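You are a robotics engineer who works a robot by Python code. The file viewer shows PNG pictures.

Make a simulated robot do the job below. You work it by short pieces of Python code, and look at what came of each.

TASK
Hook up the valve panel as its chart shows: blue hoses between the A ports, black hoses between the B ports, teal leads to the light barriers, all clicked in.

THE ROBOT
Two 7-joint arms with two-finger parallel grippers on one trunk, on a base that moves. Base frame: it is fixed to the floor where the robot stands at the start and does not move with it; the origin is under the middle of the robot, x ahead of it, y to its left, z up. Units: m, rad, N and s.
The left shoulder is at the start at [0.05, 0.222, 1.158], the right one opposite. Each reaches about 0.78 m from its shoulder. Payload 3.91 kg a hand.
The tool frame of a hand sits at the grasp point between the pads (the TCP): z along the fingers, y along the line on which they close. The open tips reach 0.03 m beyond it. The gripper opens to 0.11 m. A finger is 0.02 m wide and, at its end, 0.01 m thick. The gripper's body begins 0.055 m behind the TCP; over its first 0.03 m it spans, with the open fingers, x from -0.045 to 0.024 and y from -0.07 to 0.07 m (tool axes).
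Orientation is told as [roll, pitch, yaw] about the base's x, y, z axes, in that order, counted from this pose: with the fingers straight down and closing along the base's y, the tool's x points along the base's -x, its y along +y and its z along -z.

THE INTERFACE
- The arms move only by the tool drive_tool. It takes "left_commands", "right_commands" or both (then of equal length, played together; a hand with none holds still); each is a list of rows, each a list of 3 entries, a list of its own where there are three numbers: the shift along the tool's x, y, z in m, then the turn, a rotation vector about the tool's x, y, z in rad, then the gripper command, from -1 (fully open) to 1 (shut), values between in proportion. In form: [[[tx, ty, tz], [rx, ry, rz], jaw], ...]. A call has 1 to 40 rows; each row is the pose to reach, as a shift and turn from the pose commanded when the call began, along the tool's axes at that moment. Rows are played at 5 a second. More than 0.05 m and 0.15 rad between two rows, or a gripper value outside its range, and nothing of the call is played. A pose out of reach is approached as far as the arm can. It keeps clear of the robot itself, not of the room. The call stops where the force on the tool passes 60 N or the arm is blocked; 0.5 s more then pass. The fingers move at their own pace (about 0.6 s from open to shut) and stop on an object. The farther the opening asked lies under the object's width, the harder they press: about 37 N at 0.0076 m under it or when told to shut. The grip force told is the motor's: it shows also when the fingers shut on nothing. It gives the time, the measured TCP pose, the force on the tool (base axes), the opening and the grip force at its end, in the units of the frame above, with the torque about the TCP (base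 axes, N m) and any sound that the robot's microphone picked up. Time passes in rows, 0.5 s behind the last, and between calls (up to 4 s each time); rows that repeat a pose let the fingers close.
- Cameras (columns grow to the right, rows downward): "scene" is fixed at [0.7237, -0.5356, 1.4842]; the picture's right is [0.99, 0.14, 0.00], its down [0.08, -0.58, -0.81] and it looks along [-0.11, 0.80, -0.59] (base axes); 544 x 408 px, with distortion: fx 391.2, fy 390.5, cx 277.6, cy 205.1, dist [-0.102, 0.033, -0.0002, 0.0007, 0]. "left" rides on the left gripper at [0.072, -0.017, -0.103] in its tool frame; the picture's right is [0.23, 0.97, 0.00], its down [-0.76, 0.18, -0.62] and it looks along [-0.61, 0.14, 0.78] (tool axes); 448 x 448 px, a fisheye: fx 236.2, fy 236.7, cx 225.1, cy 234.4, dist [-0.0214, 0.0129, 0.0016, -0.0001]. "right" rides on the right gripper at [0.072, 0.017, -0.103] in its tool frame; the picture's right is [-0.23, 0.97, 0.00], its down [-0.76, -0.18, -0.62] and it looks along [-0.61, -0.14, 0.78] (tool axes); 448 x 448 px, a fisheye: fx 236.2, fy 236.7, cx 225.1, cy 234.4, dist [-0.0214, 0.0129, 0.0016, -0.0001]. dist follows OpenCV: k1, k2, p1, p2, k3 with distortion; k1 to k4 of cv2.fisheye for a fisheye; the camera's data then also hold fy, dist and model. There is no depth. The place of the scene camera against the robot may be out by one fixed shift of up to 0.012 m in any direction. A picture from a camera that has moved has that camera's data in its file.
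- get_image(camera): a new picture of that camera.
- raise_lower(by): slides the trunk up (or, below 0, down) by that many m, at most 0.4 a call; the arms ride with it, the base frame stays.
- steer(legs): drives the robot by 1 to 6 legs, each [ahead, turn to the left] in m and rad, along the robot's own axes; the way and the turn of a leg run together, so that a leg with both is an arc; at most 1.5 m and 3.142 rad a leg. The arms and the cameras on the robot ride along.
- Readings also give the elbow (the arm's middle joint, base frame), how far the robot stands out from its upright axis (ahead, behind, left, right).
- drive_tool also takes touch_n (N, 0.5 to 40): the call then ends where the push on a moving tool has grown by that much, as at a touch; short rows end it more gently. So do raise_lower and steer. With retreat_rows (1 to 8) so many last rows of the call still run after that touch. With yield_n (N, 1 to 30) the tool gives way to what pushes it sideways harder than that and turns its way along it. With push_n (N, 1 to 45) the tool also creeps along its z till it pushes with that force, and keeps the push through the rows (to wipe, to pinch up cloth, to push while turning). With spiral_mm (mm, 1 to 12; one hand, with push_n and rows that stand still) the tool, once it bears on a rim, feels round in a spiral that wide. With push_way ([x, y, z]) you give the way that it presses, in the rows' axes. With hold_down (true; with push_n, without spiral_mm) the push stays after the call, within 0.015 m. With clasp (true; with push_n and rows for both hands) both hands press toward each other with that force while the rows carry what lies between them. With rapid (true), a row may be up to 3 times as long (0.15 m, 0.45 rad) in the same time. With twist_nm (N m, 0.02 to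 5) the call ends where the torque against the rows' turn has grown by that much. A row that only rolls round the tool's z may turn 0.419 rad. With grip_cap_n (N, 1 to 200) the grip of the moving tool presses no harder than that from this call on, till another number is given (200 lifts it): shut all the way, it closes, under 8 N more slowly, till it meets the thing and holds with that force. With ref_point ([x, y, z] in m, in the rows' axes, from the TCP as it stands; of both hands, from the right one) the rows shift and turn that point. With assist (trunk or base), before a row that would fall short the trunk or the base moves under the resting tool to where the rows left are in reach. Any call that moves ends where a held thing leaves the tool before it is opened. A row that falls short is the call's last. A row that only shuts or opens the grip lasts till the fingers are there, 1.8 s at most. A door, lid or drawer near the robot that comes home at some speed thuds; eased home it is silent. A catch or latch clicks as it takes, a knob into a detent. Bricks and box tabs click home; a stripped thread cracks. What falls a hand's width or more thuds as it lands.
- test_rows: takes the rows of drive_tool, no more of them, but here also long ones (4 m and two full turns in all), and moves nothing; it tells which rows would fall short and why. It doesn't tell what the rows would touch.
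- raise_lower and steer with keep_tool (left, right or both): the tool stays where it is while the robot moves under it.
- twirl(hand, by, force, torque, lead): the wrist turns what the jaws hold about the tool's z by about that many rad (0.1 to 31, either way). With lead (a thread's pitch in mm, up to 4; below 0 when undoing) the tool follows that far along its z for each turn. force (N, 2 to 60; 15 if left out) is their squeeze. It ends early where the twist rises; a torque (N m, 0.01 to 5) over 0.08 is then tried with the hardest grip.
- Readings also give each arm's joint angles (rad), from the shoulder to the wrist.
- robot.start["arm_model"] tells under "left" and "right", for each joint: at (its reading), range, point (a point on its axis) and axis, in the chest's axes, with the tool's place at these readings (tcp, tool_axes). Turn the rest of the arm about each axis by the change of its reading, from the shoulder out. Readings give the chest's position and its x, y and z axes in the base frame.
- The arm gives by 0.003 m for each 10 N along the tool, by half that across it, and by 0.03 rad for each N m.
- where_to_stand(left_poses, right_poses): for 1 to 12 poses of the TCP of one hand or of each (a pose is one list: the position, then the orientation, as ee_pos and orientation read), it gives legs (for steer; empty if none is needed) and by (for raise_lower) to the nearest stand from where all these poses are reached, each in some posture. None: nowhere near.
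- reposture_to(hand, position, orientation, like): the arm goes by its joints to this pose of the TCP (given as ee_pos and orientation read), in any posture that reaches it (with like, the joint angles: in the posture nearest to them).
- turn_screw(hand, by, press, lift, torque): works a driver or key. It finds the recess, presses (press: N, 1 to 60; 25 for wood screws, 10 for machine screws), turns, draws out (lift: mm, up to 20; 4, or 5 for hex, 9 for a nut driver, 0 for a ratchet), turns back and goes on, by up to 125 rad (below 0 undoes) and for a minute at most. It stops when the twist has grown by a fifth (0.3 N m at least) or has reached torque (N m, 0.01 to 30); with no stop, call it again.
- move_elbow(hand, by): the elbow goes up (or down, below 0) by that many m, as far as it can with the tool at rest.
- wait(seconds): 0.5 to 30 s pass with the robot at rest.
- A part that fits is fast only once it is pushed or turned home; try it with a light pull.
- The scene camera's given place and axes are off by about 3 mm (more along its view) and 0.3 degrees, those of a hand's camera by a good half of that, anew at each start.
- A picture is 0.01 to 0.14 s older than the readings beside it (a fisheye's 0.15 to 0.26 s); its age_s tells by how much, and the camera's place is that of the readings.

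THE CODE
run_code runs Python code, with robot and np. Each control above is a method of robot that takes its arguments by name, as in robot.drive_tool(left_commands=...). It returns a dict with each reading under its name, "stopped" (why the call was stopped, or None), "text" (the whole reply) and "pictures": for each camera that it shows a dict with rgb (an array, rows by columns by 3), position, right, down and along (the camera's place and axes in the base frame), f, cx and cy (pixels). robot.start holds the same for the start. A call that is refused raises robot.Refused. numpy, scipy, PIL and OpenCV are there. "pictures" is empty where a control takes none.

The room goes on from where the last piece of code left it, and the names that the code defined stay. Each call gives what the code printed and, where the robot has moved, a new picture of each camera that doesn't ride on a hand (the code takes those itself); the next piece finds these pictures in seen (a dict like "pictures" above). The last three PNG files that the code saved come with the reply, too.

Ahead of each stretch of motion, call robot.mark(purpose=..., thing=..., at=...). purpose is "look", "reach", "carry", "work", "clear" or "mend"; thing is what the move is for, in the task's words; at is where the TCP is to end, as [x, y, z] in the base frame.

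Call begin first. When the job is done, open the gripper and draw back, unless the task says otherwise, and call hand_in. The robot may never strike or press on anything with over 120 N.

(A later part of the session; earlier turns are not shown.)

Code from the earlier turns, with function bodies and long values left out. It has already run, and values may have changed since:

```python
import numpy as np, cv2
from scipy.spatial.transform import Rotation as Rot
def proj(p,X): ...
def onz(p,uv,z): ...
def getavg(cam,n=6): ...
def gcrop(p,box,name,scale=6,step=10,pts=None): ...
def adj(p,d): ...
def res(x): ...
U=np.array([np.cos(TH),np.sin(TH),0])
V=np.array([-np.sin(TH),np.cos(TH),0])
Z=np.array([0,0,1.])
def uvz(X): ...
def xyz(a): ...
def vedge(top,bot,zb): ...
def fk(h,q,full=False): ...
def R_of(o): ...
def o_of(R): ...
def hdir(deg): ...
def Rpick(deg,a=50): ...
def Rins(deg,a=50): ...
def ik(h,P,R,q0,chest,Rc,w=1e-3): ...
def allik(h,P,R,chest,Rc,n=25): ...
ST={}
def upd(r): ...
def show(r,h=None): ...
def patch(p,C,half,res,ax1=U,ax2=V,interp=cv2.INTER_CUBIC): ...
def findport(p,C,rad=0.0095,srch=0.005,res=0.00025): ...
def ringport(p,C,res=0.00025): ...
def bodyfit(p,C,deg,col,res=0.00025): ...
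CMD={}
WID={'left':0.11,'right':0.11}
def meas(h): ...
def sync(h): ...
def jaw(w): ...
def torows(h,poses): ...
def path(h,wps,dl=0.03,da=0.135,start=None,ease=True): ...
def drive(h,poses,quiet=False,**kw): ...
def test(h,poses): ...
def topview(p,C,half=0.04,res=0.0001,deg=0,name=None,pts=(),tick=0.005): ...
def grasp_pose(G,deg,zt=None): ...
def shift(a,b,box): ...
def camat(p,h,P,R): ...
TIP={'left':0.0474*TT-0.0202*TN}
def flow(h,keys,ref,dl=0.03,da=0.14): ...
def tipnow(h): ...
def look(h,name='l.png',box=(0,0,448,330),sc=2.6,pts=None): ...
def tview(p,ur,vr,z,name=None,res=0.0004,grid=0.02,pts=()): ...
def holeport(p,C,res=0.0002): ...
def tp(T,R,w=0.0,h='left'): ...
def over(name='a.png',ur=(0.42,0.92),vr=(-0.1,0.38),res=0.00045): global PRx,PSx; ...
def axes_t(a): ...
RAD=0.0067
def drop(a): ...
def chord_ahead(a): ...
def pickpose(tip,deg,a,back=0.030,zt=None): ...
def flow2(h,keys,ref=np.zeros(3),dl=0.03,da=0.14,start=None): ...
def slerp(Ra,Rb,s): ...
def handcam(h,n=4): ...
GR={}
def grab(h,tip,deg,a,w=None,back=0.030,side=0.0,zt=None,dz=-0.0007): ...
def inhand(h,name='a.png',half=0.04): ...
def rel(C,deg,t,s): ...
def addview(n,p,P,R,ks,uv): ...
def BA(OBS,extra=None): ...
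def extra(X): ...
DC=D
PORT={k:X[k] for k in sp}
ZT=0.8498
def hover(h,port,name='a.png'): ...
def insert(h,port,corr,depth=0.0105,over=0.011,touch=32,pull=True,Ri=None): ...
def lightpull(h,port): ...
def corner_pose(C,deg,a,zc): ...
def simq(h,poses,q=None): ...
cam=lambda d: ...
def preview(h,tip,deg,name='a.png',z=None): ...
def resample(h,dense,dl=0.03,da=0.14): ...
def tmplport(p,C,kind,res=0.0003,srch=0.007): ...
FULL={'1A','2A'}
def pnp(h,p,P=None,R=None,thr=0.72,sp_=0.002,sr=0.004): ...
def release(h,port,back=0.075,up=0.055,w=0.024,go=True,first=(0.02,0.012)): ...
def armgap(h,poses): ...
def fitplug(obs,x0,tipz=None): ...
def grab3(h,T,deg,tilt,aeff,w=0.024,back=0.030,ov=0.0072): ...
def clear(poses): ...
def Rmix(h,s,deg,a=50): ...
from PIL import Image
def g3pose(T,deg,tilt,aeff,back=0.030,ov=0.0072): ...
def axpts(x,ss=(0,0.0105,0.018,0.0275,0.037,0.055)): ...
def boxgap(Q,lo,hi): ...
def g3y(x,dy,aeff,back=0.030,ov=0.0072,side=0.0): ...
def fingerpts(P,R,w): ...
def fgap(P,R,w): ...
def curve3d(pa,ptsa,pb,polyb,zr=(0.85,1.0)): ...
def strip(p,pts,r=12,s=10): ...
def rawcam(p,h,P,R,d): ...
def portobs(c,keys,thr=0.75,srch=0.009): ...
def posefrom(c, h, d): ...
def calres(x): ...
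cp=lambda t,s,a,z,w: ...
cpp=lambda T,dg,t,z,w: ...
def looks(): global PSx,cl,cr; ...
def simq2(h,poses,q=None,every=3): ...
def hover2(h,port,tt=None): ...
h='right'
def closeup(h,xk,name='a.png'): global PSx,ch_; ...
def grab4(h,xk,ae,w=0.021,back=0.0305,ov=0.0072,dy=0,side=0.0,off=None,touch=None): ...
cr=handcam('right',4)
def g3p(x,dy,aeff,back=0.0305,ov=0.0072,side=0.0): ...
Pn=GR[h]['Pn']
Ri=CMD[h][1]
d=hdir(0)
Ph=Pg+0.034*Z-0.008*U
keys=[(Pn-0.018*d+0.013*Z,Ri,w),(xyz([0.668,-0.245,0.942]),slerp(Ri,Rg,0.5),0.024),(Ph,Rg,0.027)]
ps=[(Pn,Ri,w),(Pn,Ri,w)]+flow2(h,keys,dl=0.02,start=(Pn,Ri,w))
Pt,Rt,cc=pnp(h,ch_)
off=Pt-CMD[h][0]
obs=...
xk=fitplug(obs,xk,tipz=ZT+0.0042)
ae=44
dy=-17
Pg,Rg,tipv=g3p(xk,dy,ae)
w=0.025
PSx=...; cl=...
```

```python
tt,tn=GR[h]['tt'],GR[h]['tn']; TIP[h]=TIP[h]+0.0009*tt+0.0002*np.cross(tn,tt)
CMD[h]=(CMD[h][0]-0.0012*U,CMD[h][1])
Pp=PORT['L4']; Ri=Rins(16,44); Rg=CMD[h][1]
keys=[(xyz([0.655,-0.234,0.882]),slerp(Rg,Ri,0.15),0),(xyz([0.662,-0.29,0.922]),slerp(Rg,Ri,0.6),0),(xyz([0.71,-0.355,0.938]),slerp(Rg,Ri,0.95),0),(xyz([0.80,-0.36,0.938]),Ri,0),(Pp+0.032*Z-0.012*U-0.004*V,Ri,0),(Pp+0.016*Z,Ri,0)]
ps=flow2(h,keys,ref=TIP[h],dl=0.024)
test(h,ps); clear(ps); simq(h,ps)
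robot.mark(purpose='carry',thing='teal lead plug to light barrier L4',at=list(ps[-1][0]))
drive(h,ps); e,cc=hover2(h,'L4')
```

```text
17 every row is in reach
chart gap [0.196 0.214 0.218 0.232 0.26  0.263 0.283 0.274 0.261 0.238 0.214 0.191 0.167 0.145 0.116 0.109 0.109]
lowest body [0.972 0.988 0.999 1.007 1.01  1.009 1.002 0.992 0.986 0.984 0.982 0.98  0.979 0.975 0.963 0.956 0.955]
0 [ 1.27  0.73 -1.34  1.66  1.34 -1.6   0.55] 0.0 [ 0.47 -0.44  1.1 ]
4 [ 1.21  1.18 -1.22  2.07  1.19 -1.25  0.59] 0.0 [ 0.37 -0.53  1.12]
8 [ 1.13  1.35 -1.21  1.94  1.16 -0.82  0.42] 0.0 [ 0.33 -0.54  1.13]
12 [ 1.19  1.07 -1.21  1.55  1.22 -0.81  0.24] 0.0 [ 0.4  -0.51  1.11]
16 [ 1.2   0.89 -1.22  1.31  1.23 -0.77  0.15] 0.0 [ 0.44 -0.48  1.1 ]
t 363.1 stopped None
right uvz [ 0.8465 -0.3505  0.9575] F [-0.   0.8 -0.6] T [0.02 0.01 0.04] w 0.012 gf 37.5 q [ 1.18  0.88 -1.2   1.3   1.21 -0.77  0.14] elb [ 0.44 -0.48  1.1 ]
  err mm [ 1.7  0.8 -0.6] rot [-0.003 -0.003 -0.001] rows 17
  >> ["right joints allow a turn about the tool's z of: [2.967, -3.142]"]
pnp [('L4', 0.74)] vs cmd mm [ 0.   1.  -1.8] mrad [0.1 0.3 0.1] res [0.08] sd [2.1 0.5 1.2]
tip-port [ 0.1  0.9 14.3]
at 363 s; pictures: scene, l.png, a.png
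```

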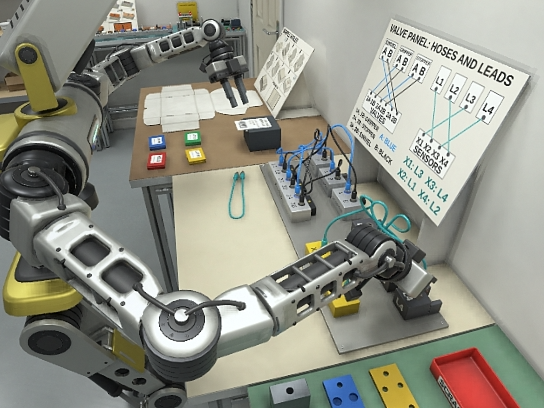

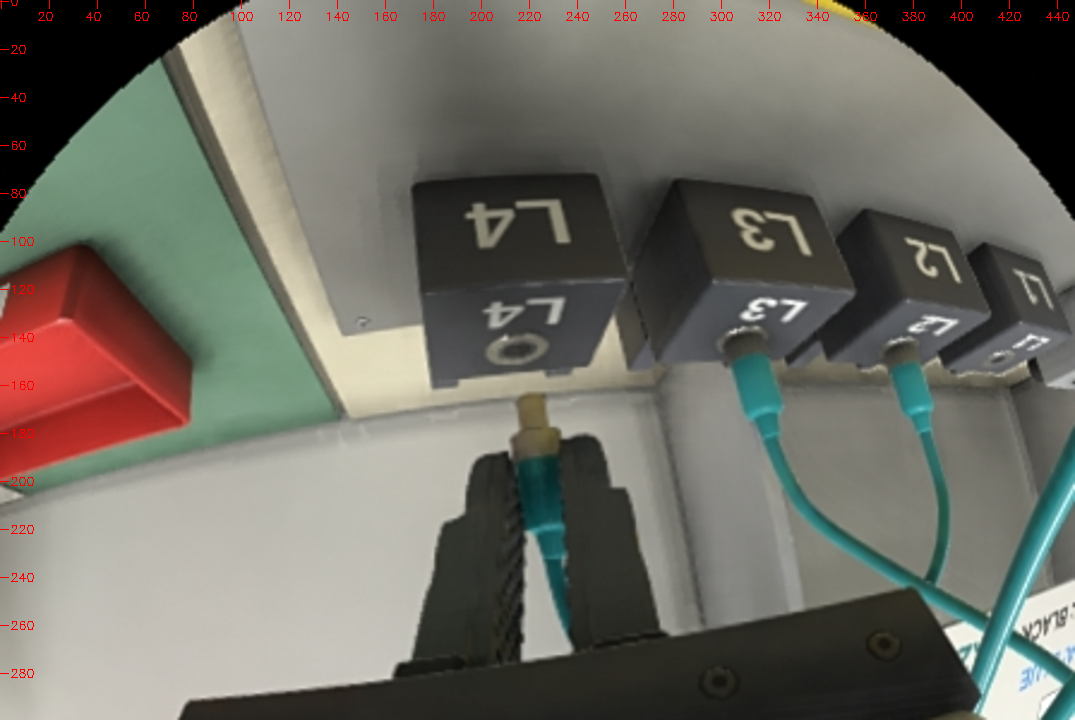

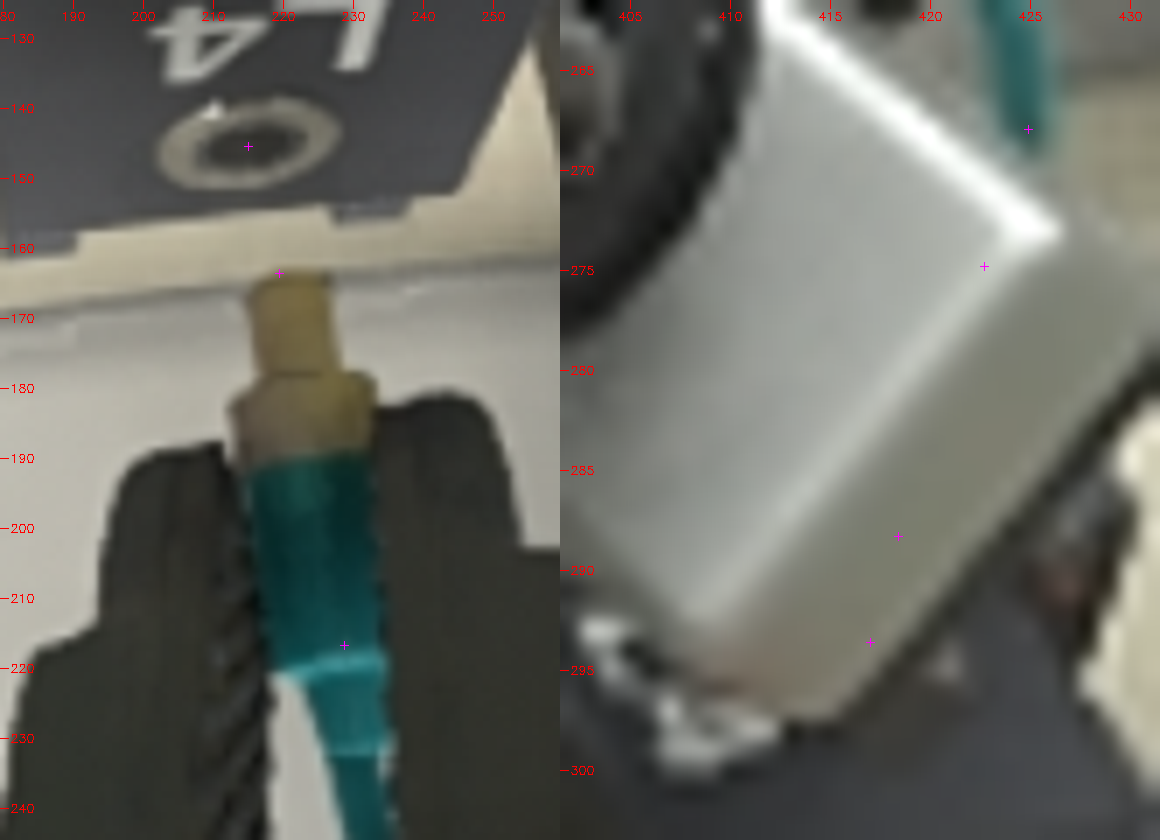

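```python
ok=insert(h,'L4',-0.0002*U-0.0016*V,touch=24,over=0.009)
print(ok)
if ok: FULL.add('L4')
cl=handcam('left',6); PSx=adj(getavg('scene',6),DC['scene'])
tview(cl,(0.55,0.68),(0.16,0.30),0.8565,'a.png',res=0.00015,grid=0.01)
cr=handcam('right',3); gcrop(cr,(0,0,448,330),'r.png',2.4,20);
```

```text
t 366.3 stopped stopped in row 12 (right hand): the force on the tool changed by as much as was asked; the commanded pose now lies on the row's line, as far along as the tool got
right uvz [ 0.8462 -0.3518  0.9378] F [0.5 2.3 0.3] T [ 0.11 -0.02  0.07] w 0.012 gf 37.0 q [ 1.13  0.88 -1.19  1.29  1.2  -0.69  0.14] elb [ 0.44 -0.48  1.09]
  err mm [ 1.6  1.1 15.2] rot [ 0.009 -0.037 -0.001] rows 12
  >> ["right joints allow a turn about the tool's z of: [4.887, -3.142]", "stopped in row 12 (right hand): the force on the tool changed by as much as was asked; the commanded pose now lies on the row's line, as far along as the tool got"]
PRESS tip-port [ 3.1 -0.2 -3.5] snap False
False
at 366 s; pictures: scene, a.png, r.png
```

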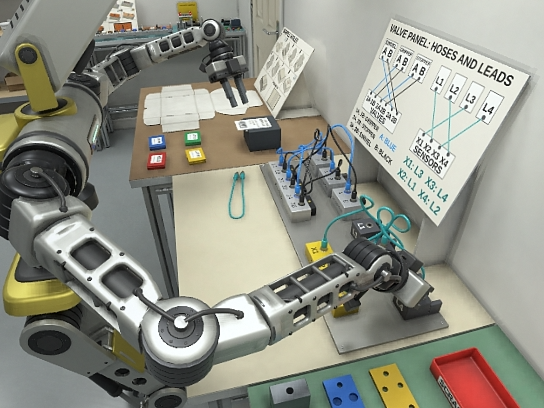

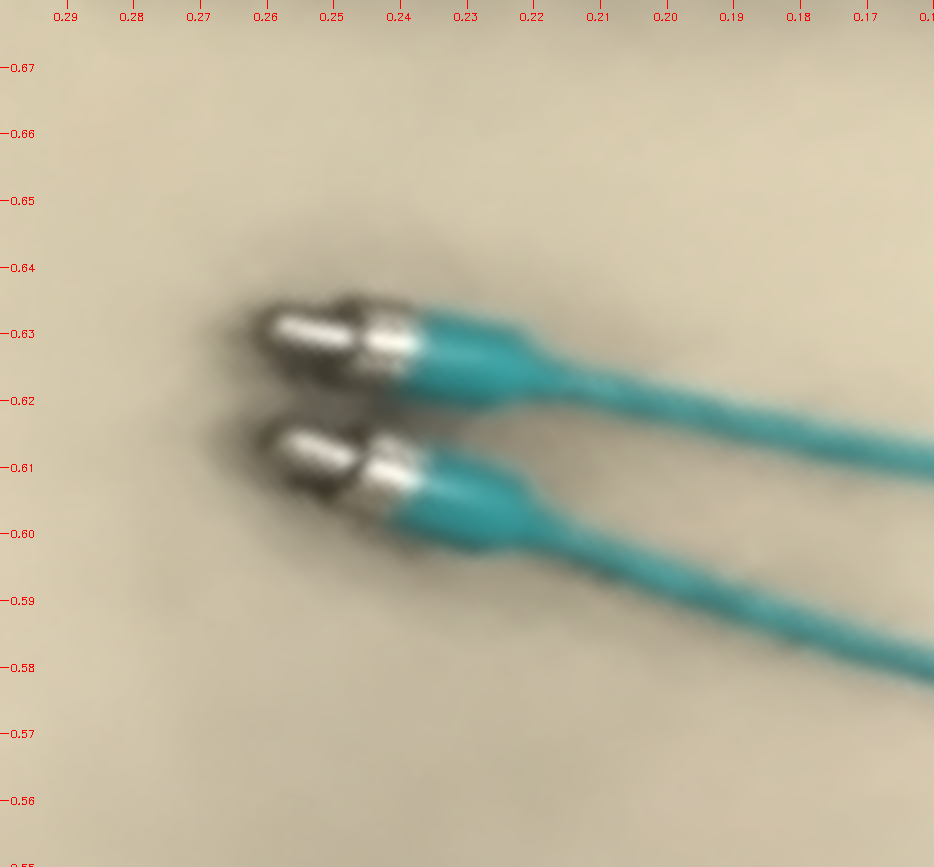

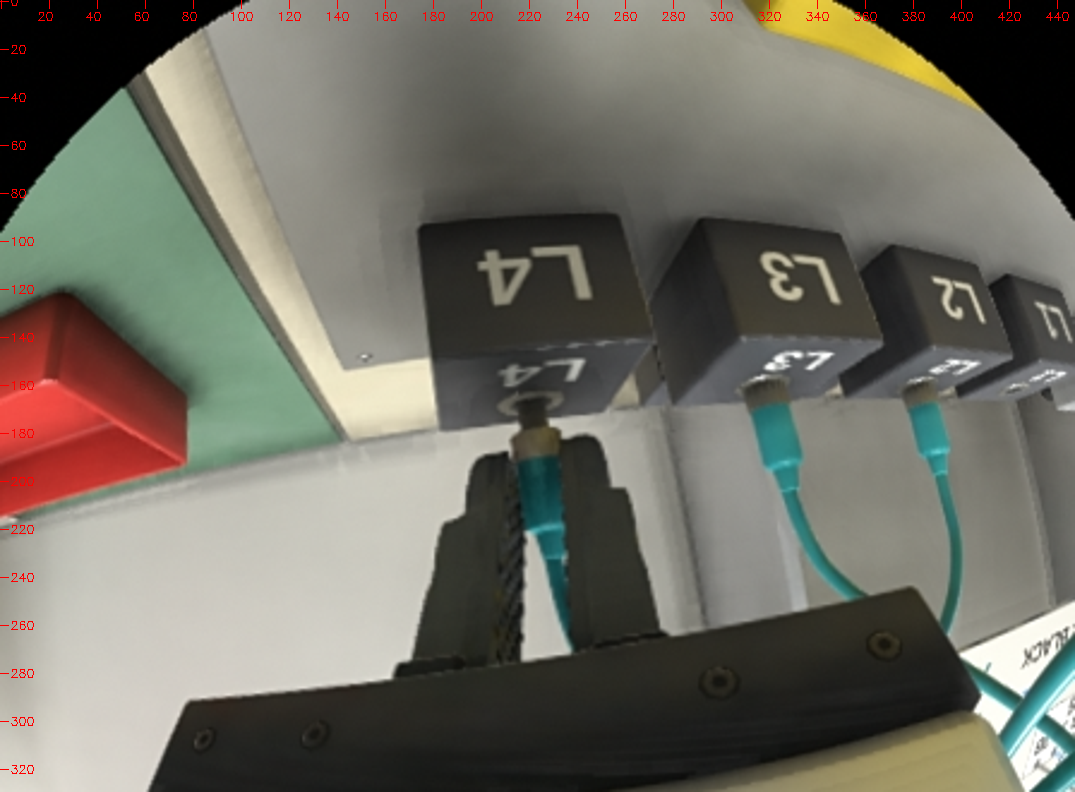

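```python
sync(h); Pm,Rm=meas(h); cr=handcam('right',10); T=Pm+Rm@TIP[h]
ring=[PORT['L4']+0.0085*hdir(a) for a in range(0,360,30)]
i1=gcrop(cr,(195,150,250,205),None,16,5,pts=[PORT['L4'],T]+ring)
x_,y_=proj(cl,PORT['L4'])[0].round().astype(int); print(x_,y_)
i2=gcrop(cl,(x_-27,y_-20,x_+28,y_+35),None,16,5,pts=[PORT['L4'],T-0.037*Rm@GR[h]['tt']])
Image.fromarray(np.hstack([i1,i2])).save('a.png')
gcrop(PSx,(395,245,445,315),'l.png',14,5,pts=[PORT['L4']]+[T-s*Rm@GR[h]['tt'] for s in (0,0.037,0.045,0.055)])
print(uvz(T-PORT['L4'])*1000, uvz(Rm@GR[h]['tt']))
```

```text
160 248
[ 3.0914 -0.1759 -3.4535] [ 0.0372  0.0085 -0.9993]
at 366 s; pictures: a.png, l.png
```

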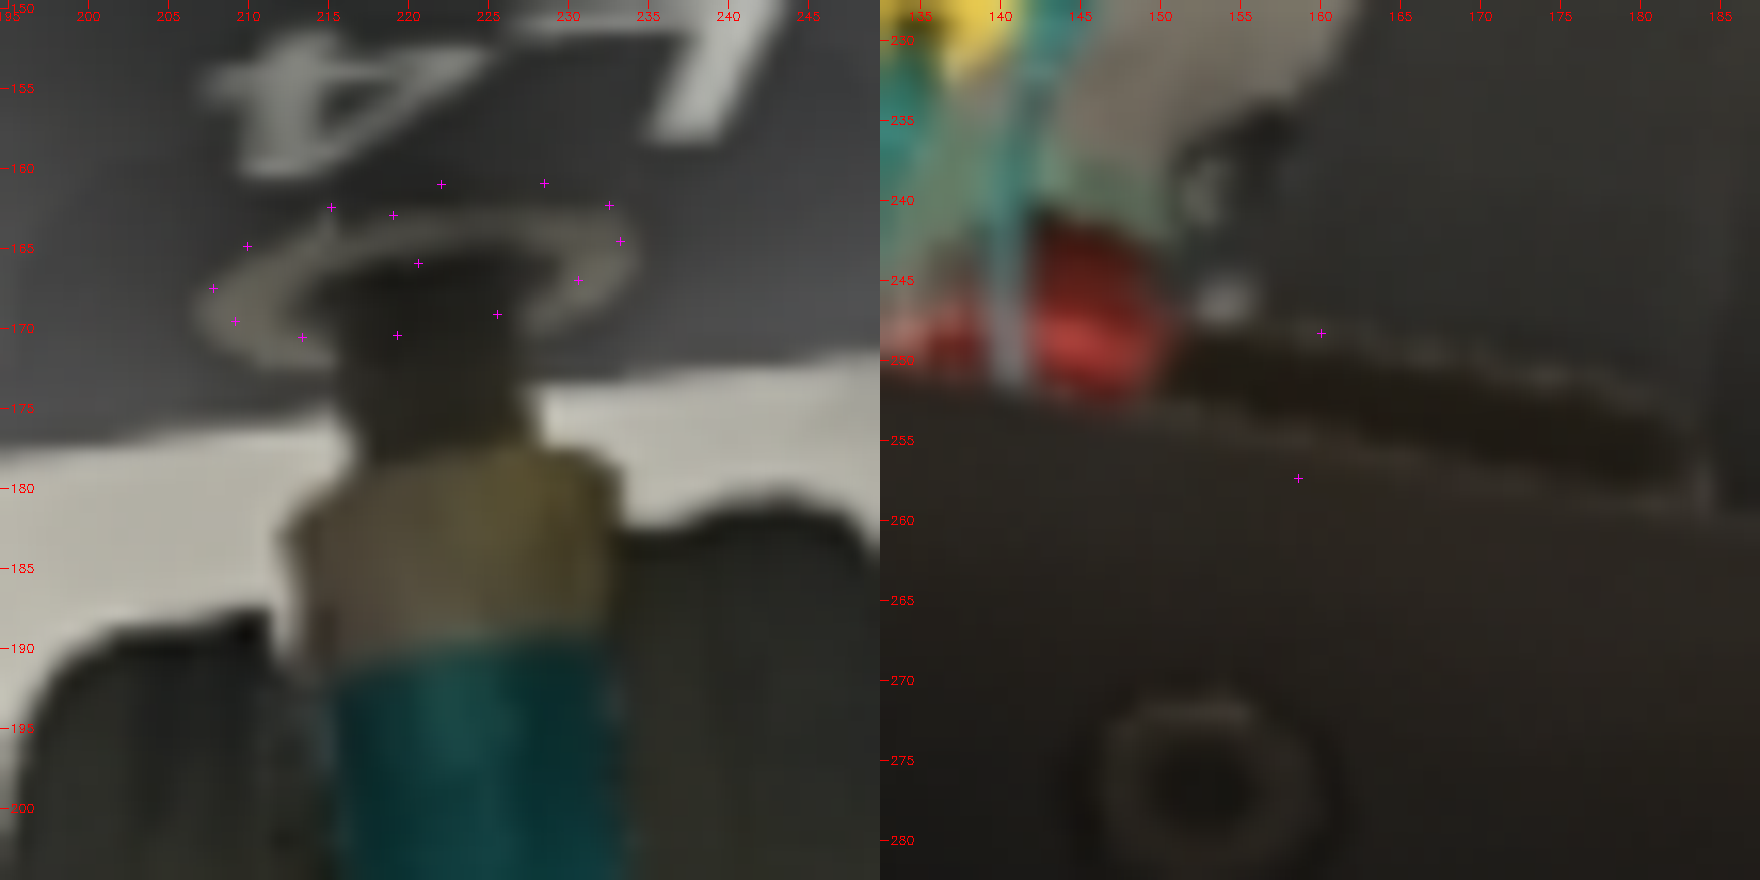

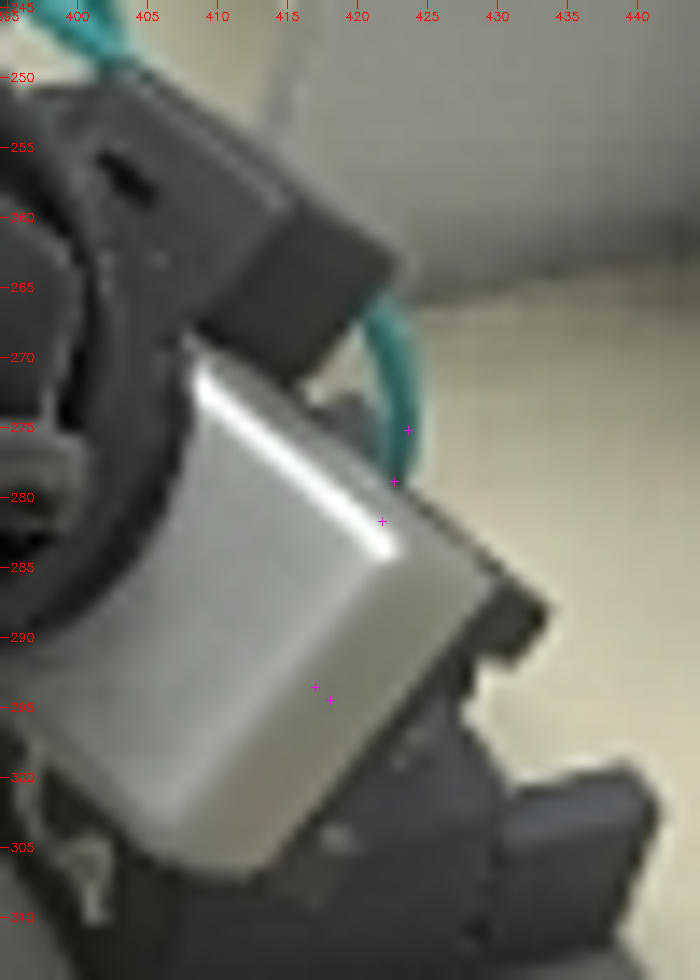

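```python
Ttrue=PORT['L4']+xyz([0.0007,-0.0002,-0.0035]); rear=T-0.045*Rm@GR[h]['tt']+0.0009*U
ax=Rm.T@(Ttrue-rear); ax/=np.linalg.norm(ax); a2=np.degrees(np.arctan2(ax[2],ax[0])); print(a2,ax,Rm.T@(Ttrue-Pm),TIP[h])
TIP[h]=Rm.T@(Ttrue-Pm); tt,tn=axes_t(a2); GR[h].update(a=a2,tt=tt,tn=tn); Ri=Rins(16,a2)
print(uvz(Rot.from_matrix(Ri@Rm.T).as_rotvec()))
Pp=PORT['L4']+xyz([0.0007,-0.0002,0])
robot.mark(purpose='mend',thing='teal plug in L4',at=list(tp(Pp-0.001*Z,Ri,h=h)[0]))
drive(h,[tp(Pp-0.0015*Z,slerp(Rm,Ri,0.6),h=h),tp(Pp-0.001*Z,Ri,h=h),tp(Pp-0.001*Z,Ri,h=h)])
ok=insert(h,'L4',xyz([0.0007,-0.0002,0]),touch=24,over=0.010)
print(ok)
if ok: FULL.add('L4')
cr=handcam('right',4); gcrop(cr,(150,100,350,260),'r.png',5,20);
```

```text
39.962130823588474 [0.7663 0.0195 0.6422] [0.0193 0.0004 0.0451] [ 0.0178 -0.0002  0.0468]
[ 0.0108 -0.0305  0.0015]
t 367.4 stopped None
right uvz [ 0.8426 -0.3548  0.941 ] F [ 0.1  0.5 -0.5] T [-0.01  0.    0.  ] w 0.012 gf 36.9 q [ 1.11  0.9  -1.18  1.32  1.18 -0.66  0.16] elb [ 0.43 -0.48  1.08]
  err mm [-2.2 -2.5  1.4] rot [-0.001  0.008 -0.004] rows 3
  >> ["right joints allow a turn about the tool's z of: [4.887, -3.316]"]
t 369.3 stopped None
right uvz [ 0.8449 -0.3521  0.9297] F [-1.1  1.  10.4] T [ 0.1  -0.16  0.11] w 0.012 gf 36.8 q [ 1.08  0.89 -1.18  1.3   1.18 -0.61  0.14] elb [ 0.43 -0.48  1.08]
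  err mm [0.1 0.3 9.6] rot [ 0.007 -0.012  0.001] rows 8
  >> ["right joints allow a turn about the tool's z of: [4.887, -3.316]", 'heard: snap']
PRESS tip-port [  1.3   0.4 -10.6] snap True
t 370.3 stopped None
right uvz [ 0.8446 -0.3532  0.928 ] F [ 3.8  2.4 -6.9] T [0.08 0.01 0.03] w 0.012 gf 36.7 q [ 1.1   0.89 -1.18  1.3   1.18 -0.65  0.14] elb [ 0.43 -0.47  1.08]
  err mm [-0.3 -1.  -6.7] rot [-0.001  0.014  0.001] rows 4
  >> ["right joints allow a turn about the tool's z of: [4.887, -3.316]"]
PULL F -6.9 rise mm -1.7 tip-port [ -0.2  -1.1 -12.9]
True
at 370 s; pictures: scene, r.png
```

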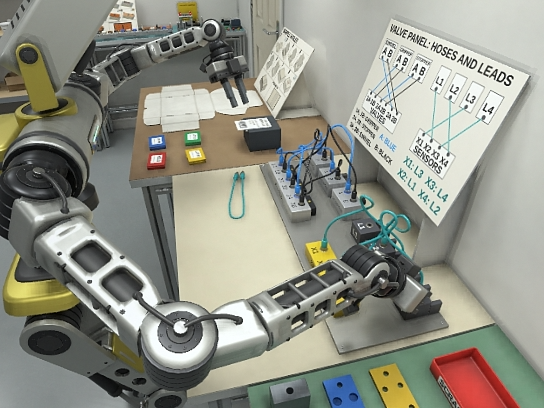

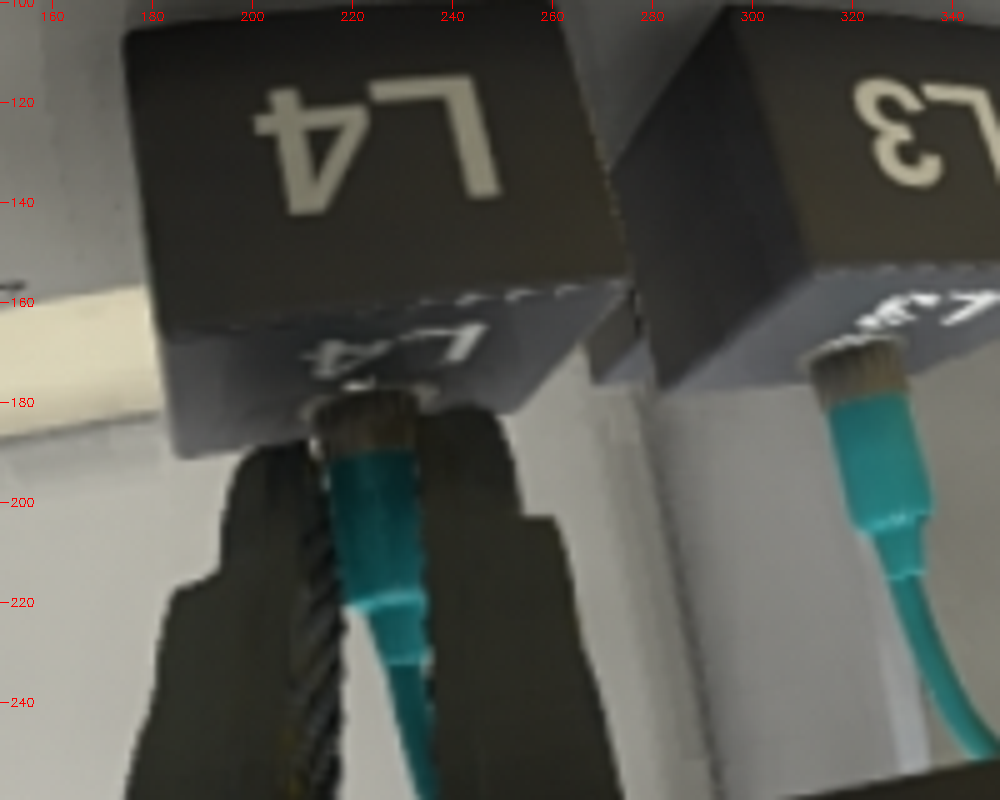

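```python
import inspect
h='right'
print(FULL)
print(uvz(CMD[h][0]), WID[h])
S=adj(getavg('scene',4),DC['scene'])
Image.fromarray(cv2.resize(S['rgb'].astype(np.uint8),None,fx=2.4,fy=2.4,interpolation=cv2.INTER_CUBIC)).save('s.png')
c=handcam('left',4); gcrop(c,(0,0,448,448),'l.png',2.4,20)
c=handcam('right',4); gcrop(c,(0,0,448,448),'a.png',2.4,20)
```

```text
{'GA', 'WA', 'L2', 'L4', '1A', 'X3', '3A', 'SB', '2B', 'X1', 'SA', 'WB', 'X4', '3B', '2A', 'GB', '1B', 'L3'}
[ 0.8449 -0.3522  0.9347] 0
at 370 s; pictures: s.png, l.png, a.png
```

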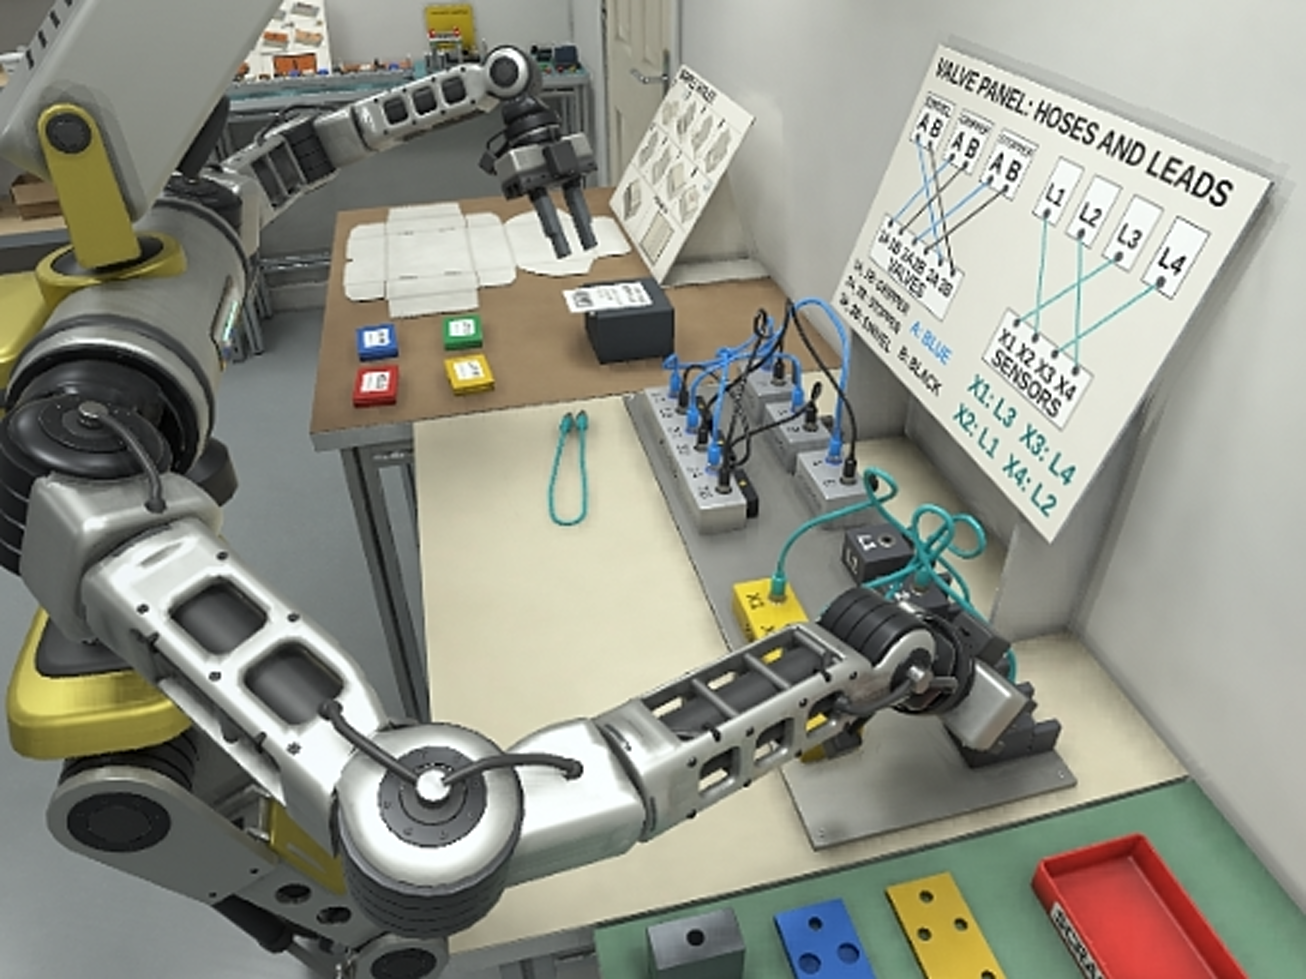

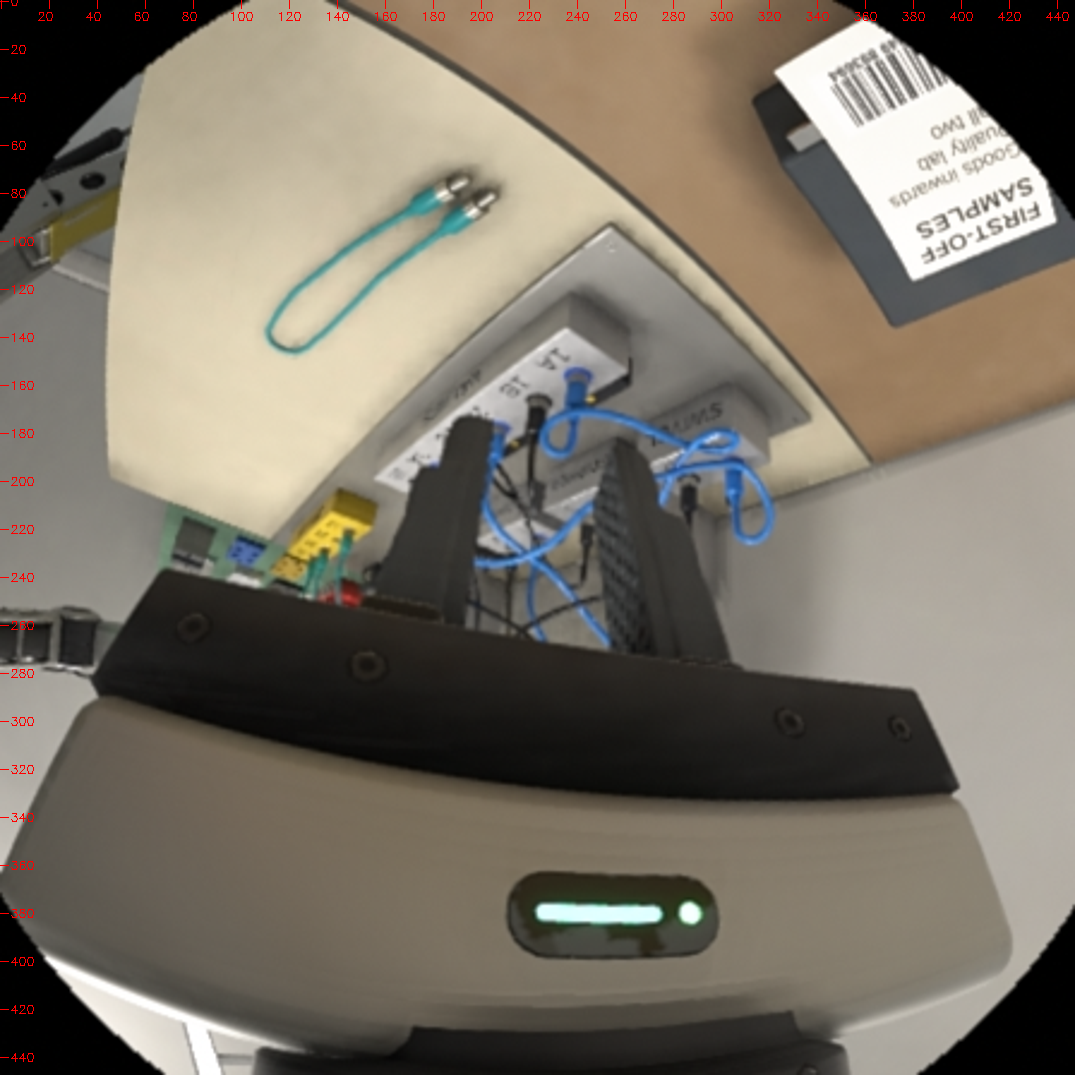

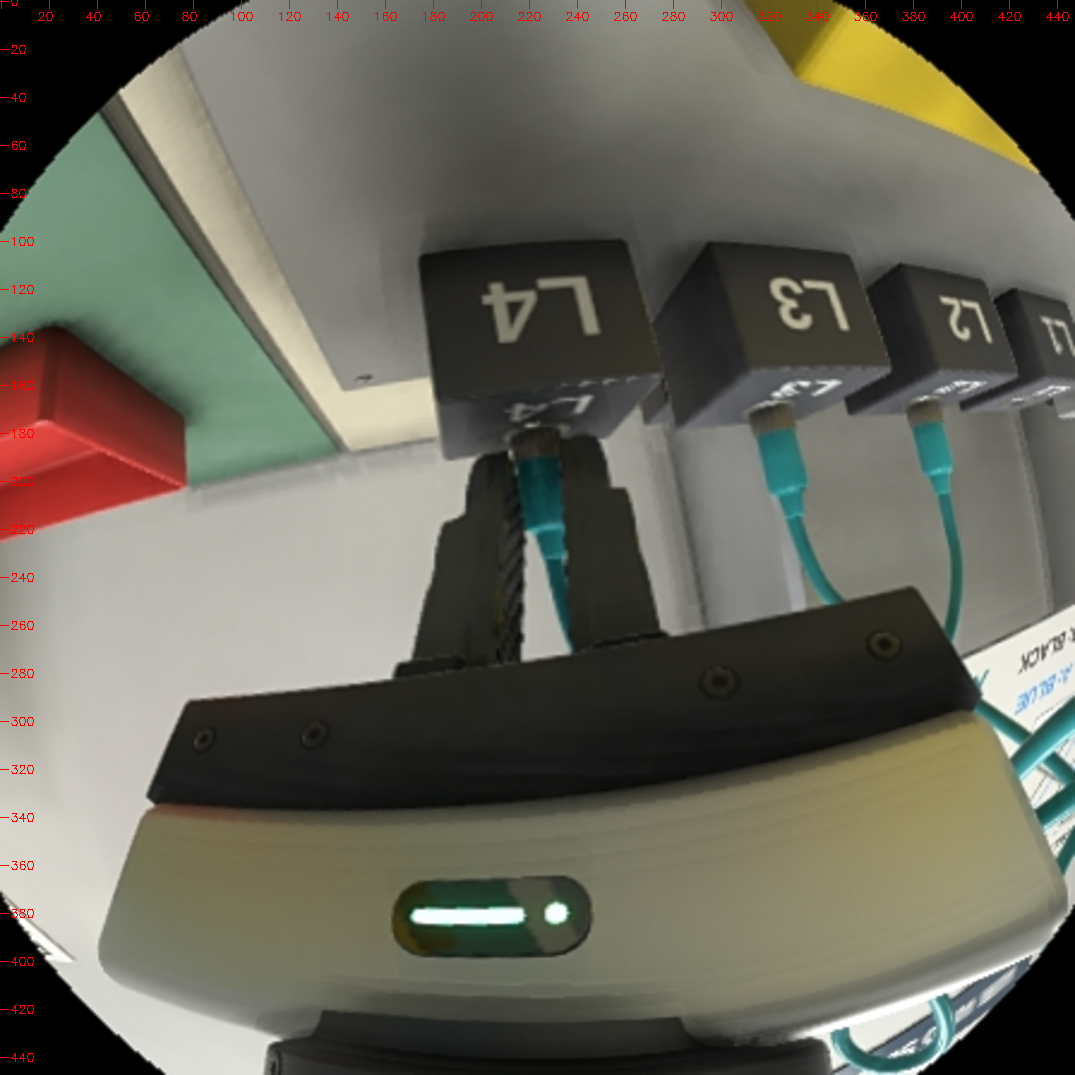

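```python
cl=handcam('left',8)
S=adj(getavg('scene',8),DC['scene'])
i1=tview(cl,(0.58,0.67),(0.19,0.28),ZT+RAD,None,res=0.0001,grid=0.01)
i2=tview(S,(0.58,0.67),(0.19,0.28),ZT+RAD,None,res=0.0001,grid=0.01)
print(type(i1), getattr(i1,'shape',None))
Image.fromarray(np.hstack([i1,i2])).save('a.png')
gcrop(S,(290,180,460,340),'s.png',7,10)
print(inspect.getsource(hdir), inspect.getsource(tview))
print(ST['right_joint angles'], robot.start['arm_model']['right'].keys() if hasattr(robot.start['arm_model']['right'],'keys') else '')
```

```text
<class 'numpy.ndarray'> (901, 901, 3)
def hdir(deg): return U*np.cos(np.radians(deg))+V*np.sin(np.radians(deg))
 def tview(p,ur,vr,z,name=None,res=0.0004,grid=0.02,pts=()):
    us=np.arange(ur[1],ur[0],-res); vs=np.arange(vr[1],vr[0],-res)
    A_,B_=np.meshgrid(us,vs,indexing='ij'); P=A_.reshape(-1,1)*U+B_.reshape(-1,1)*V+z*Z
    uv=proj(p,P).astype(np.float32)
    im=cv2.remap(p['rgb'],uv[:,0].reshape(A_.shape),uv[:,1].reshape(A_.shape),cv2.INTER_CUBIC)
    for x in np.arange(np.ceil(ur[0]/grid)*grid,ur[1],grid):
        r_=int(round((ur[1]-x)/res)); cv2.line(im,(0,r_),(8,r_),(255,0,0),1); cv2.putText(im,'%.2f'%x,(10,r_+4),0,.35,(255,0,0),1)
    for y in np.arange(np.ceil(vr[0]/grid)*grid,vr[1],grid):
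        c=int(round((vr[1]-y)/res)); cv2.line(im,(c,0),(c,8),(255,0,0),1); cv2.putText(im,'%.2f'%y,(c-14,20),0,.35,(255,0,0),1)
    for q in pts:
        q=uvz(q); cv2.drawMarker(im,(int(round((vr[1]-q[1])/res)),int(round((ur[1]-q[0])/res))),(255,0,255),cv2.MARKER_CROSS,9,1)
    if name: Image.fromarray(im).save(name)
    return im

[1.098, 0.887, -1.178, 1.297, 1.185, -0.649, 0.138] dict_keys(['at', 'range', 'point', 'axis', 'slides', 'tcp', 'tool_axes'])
at 370 s; pictures: a.png, s.png
```

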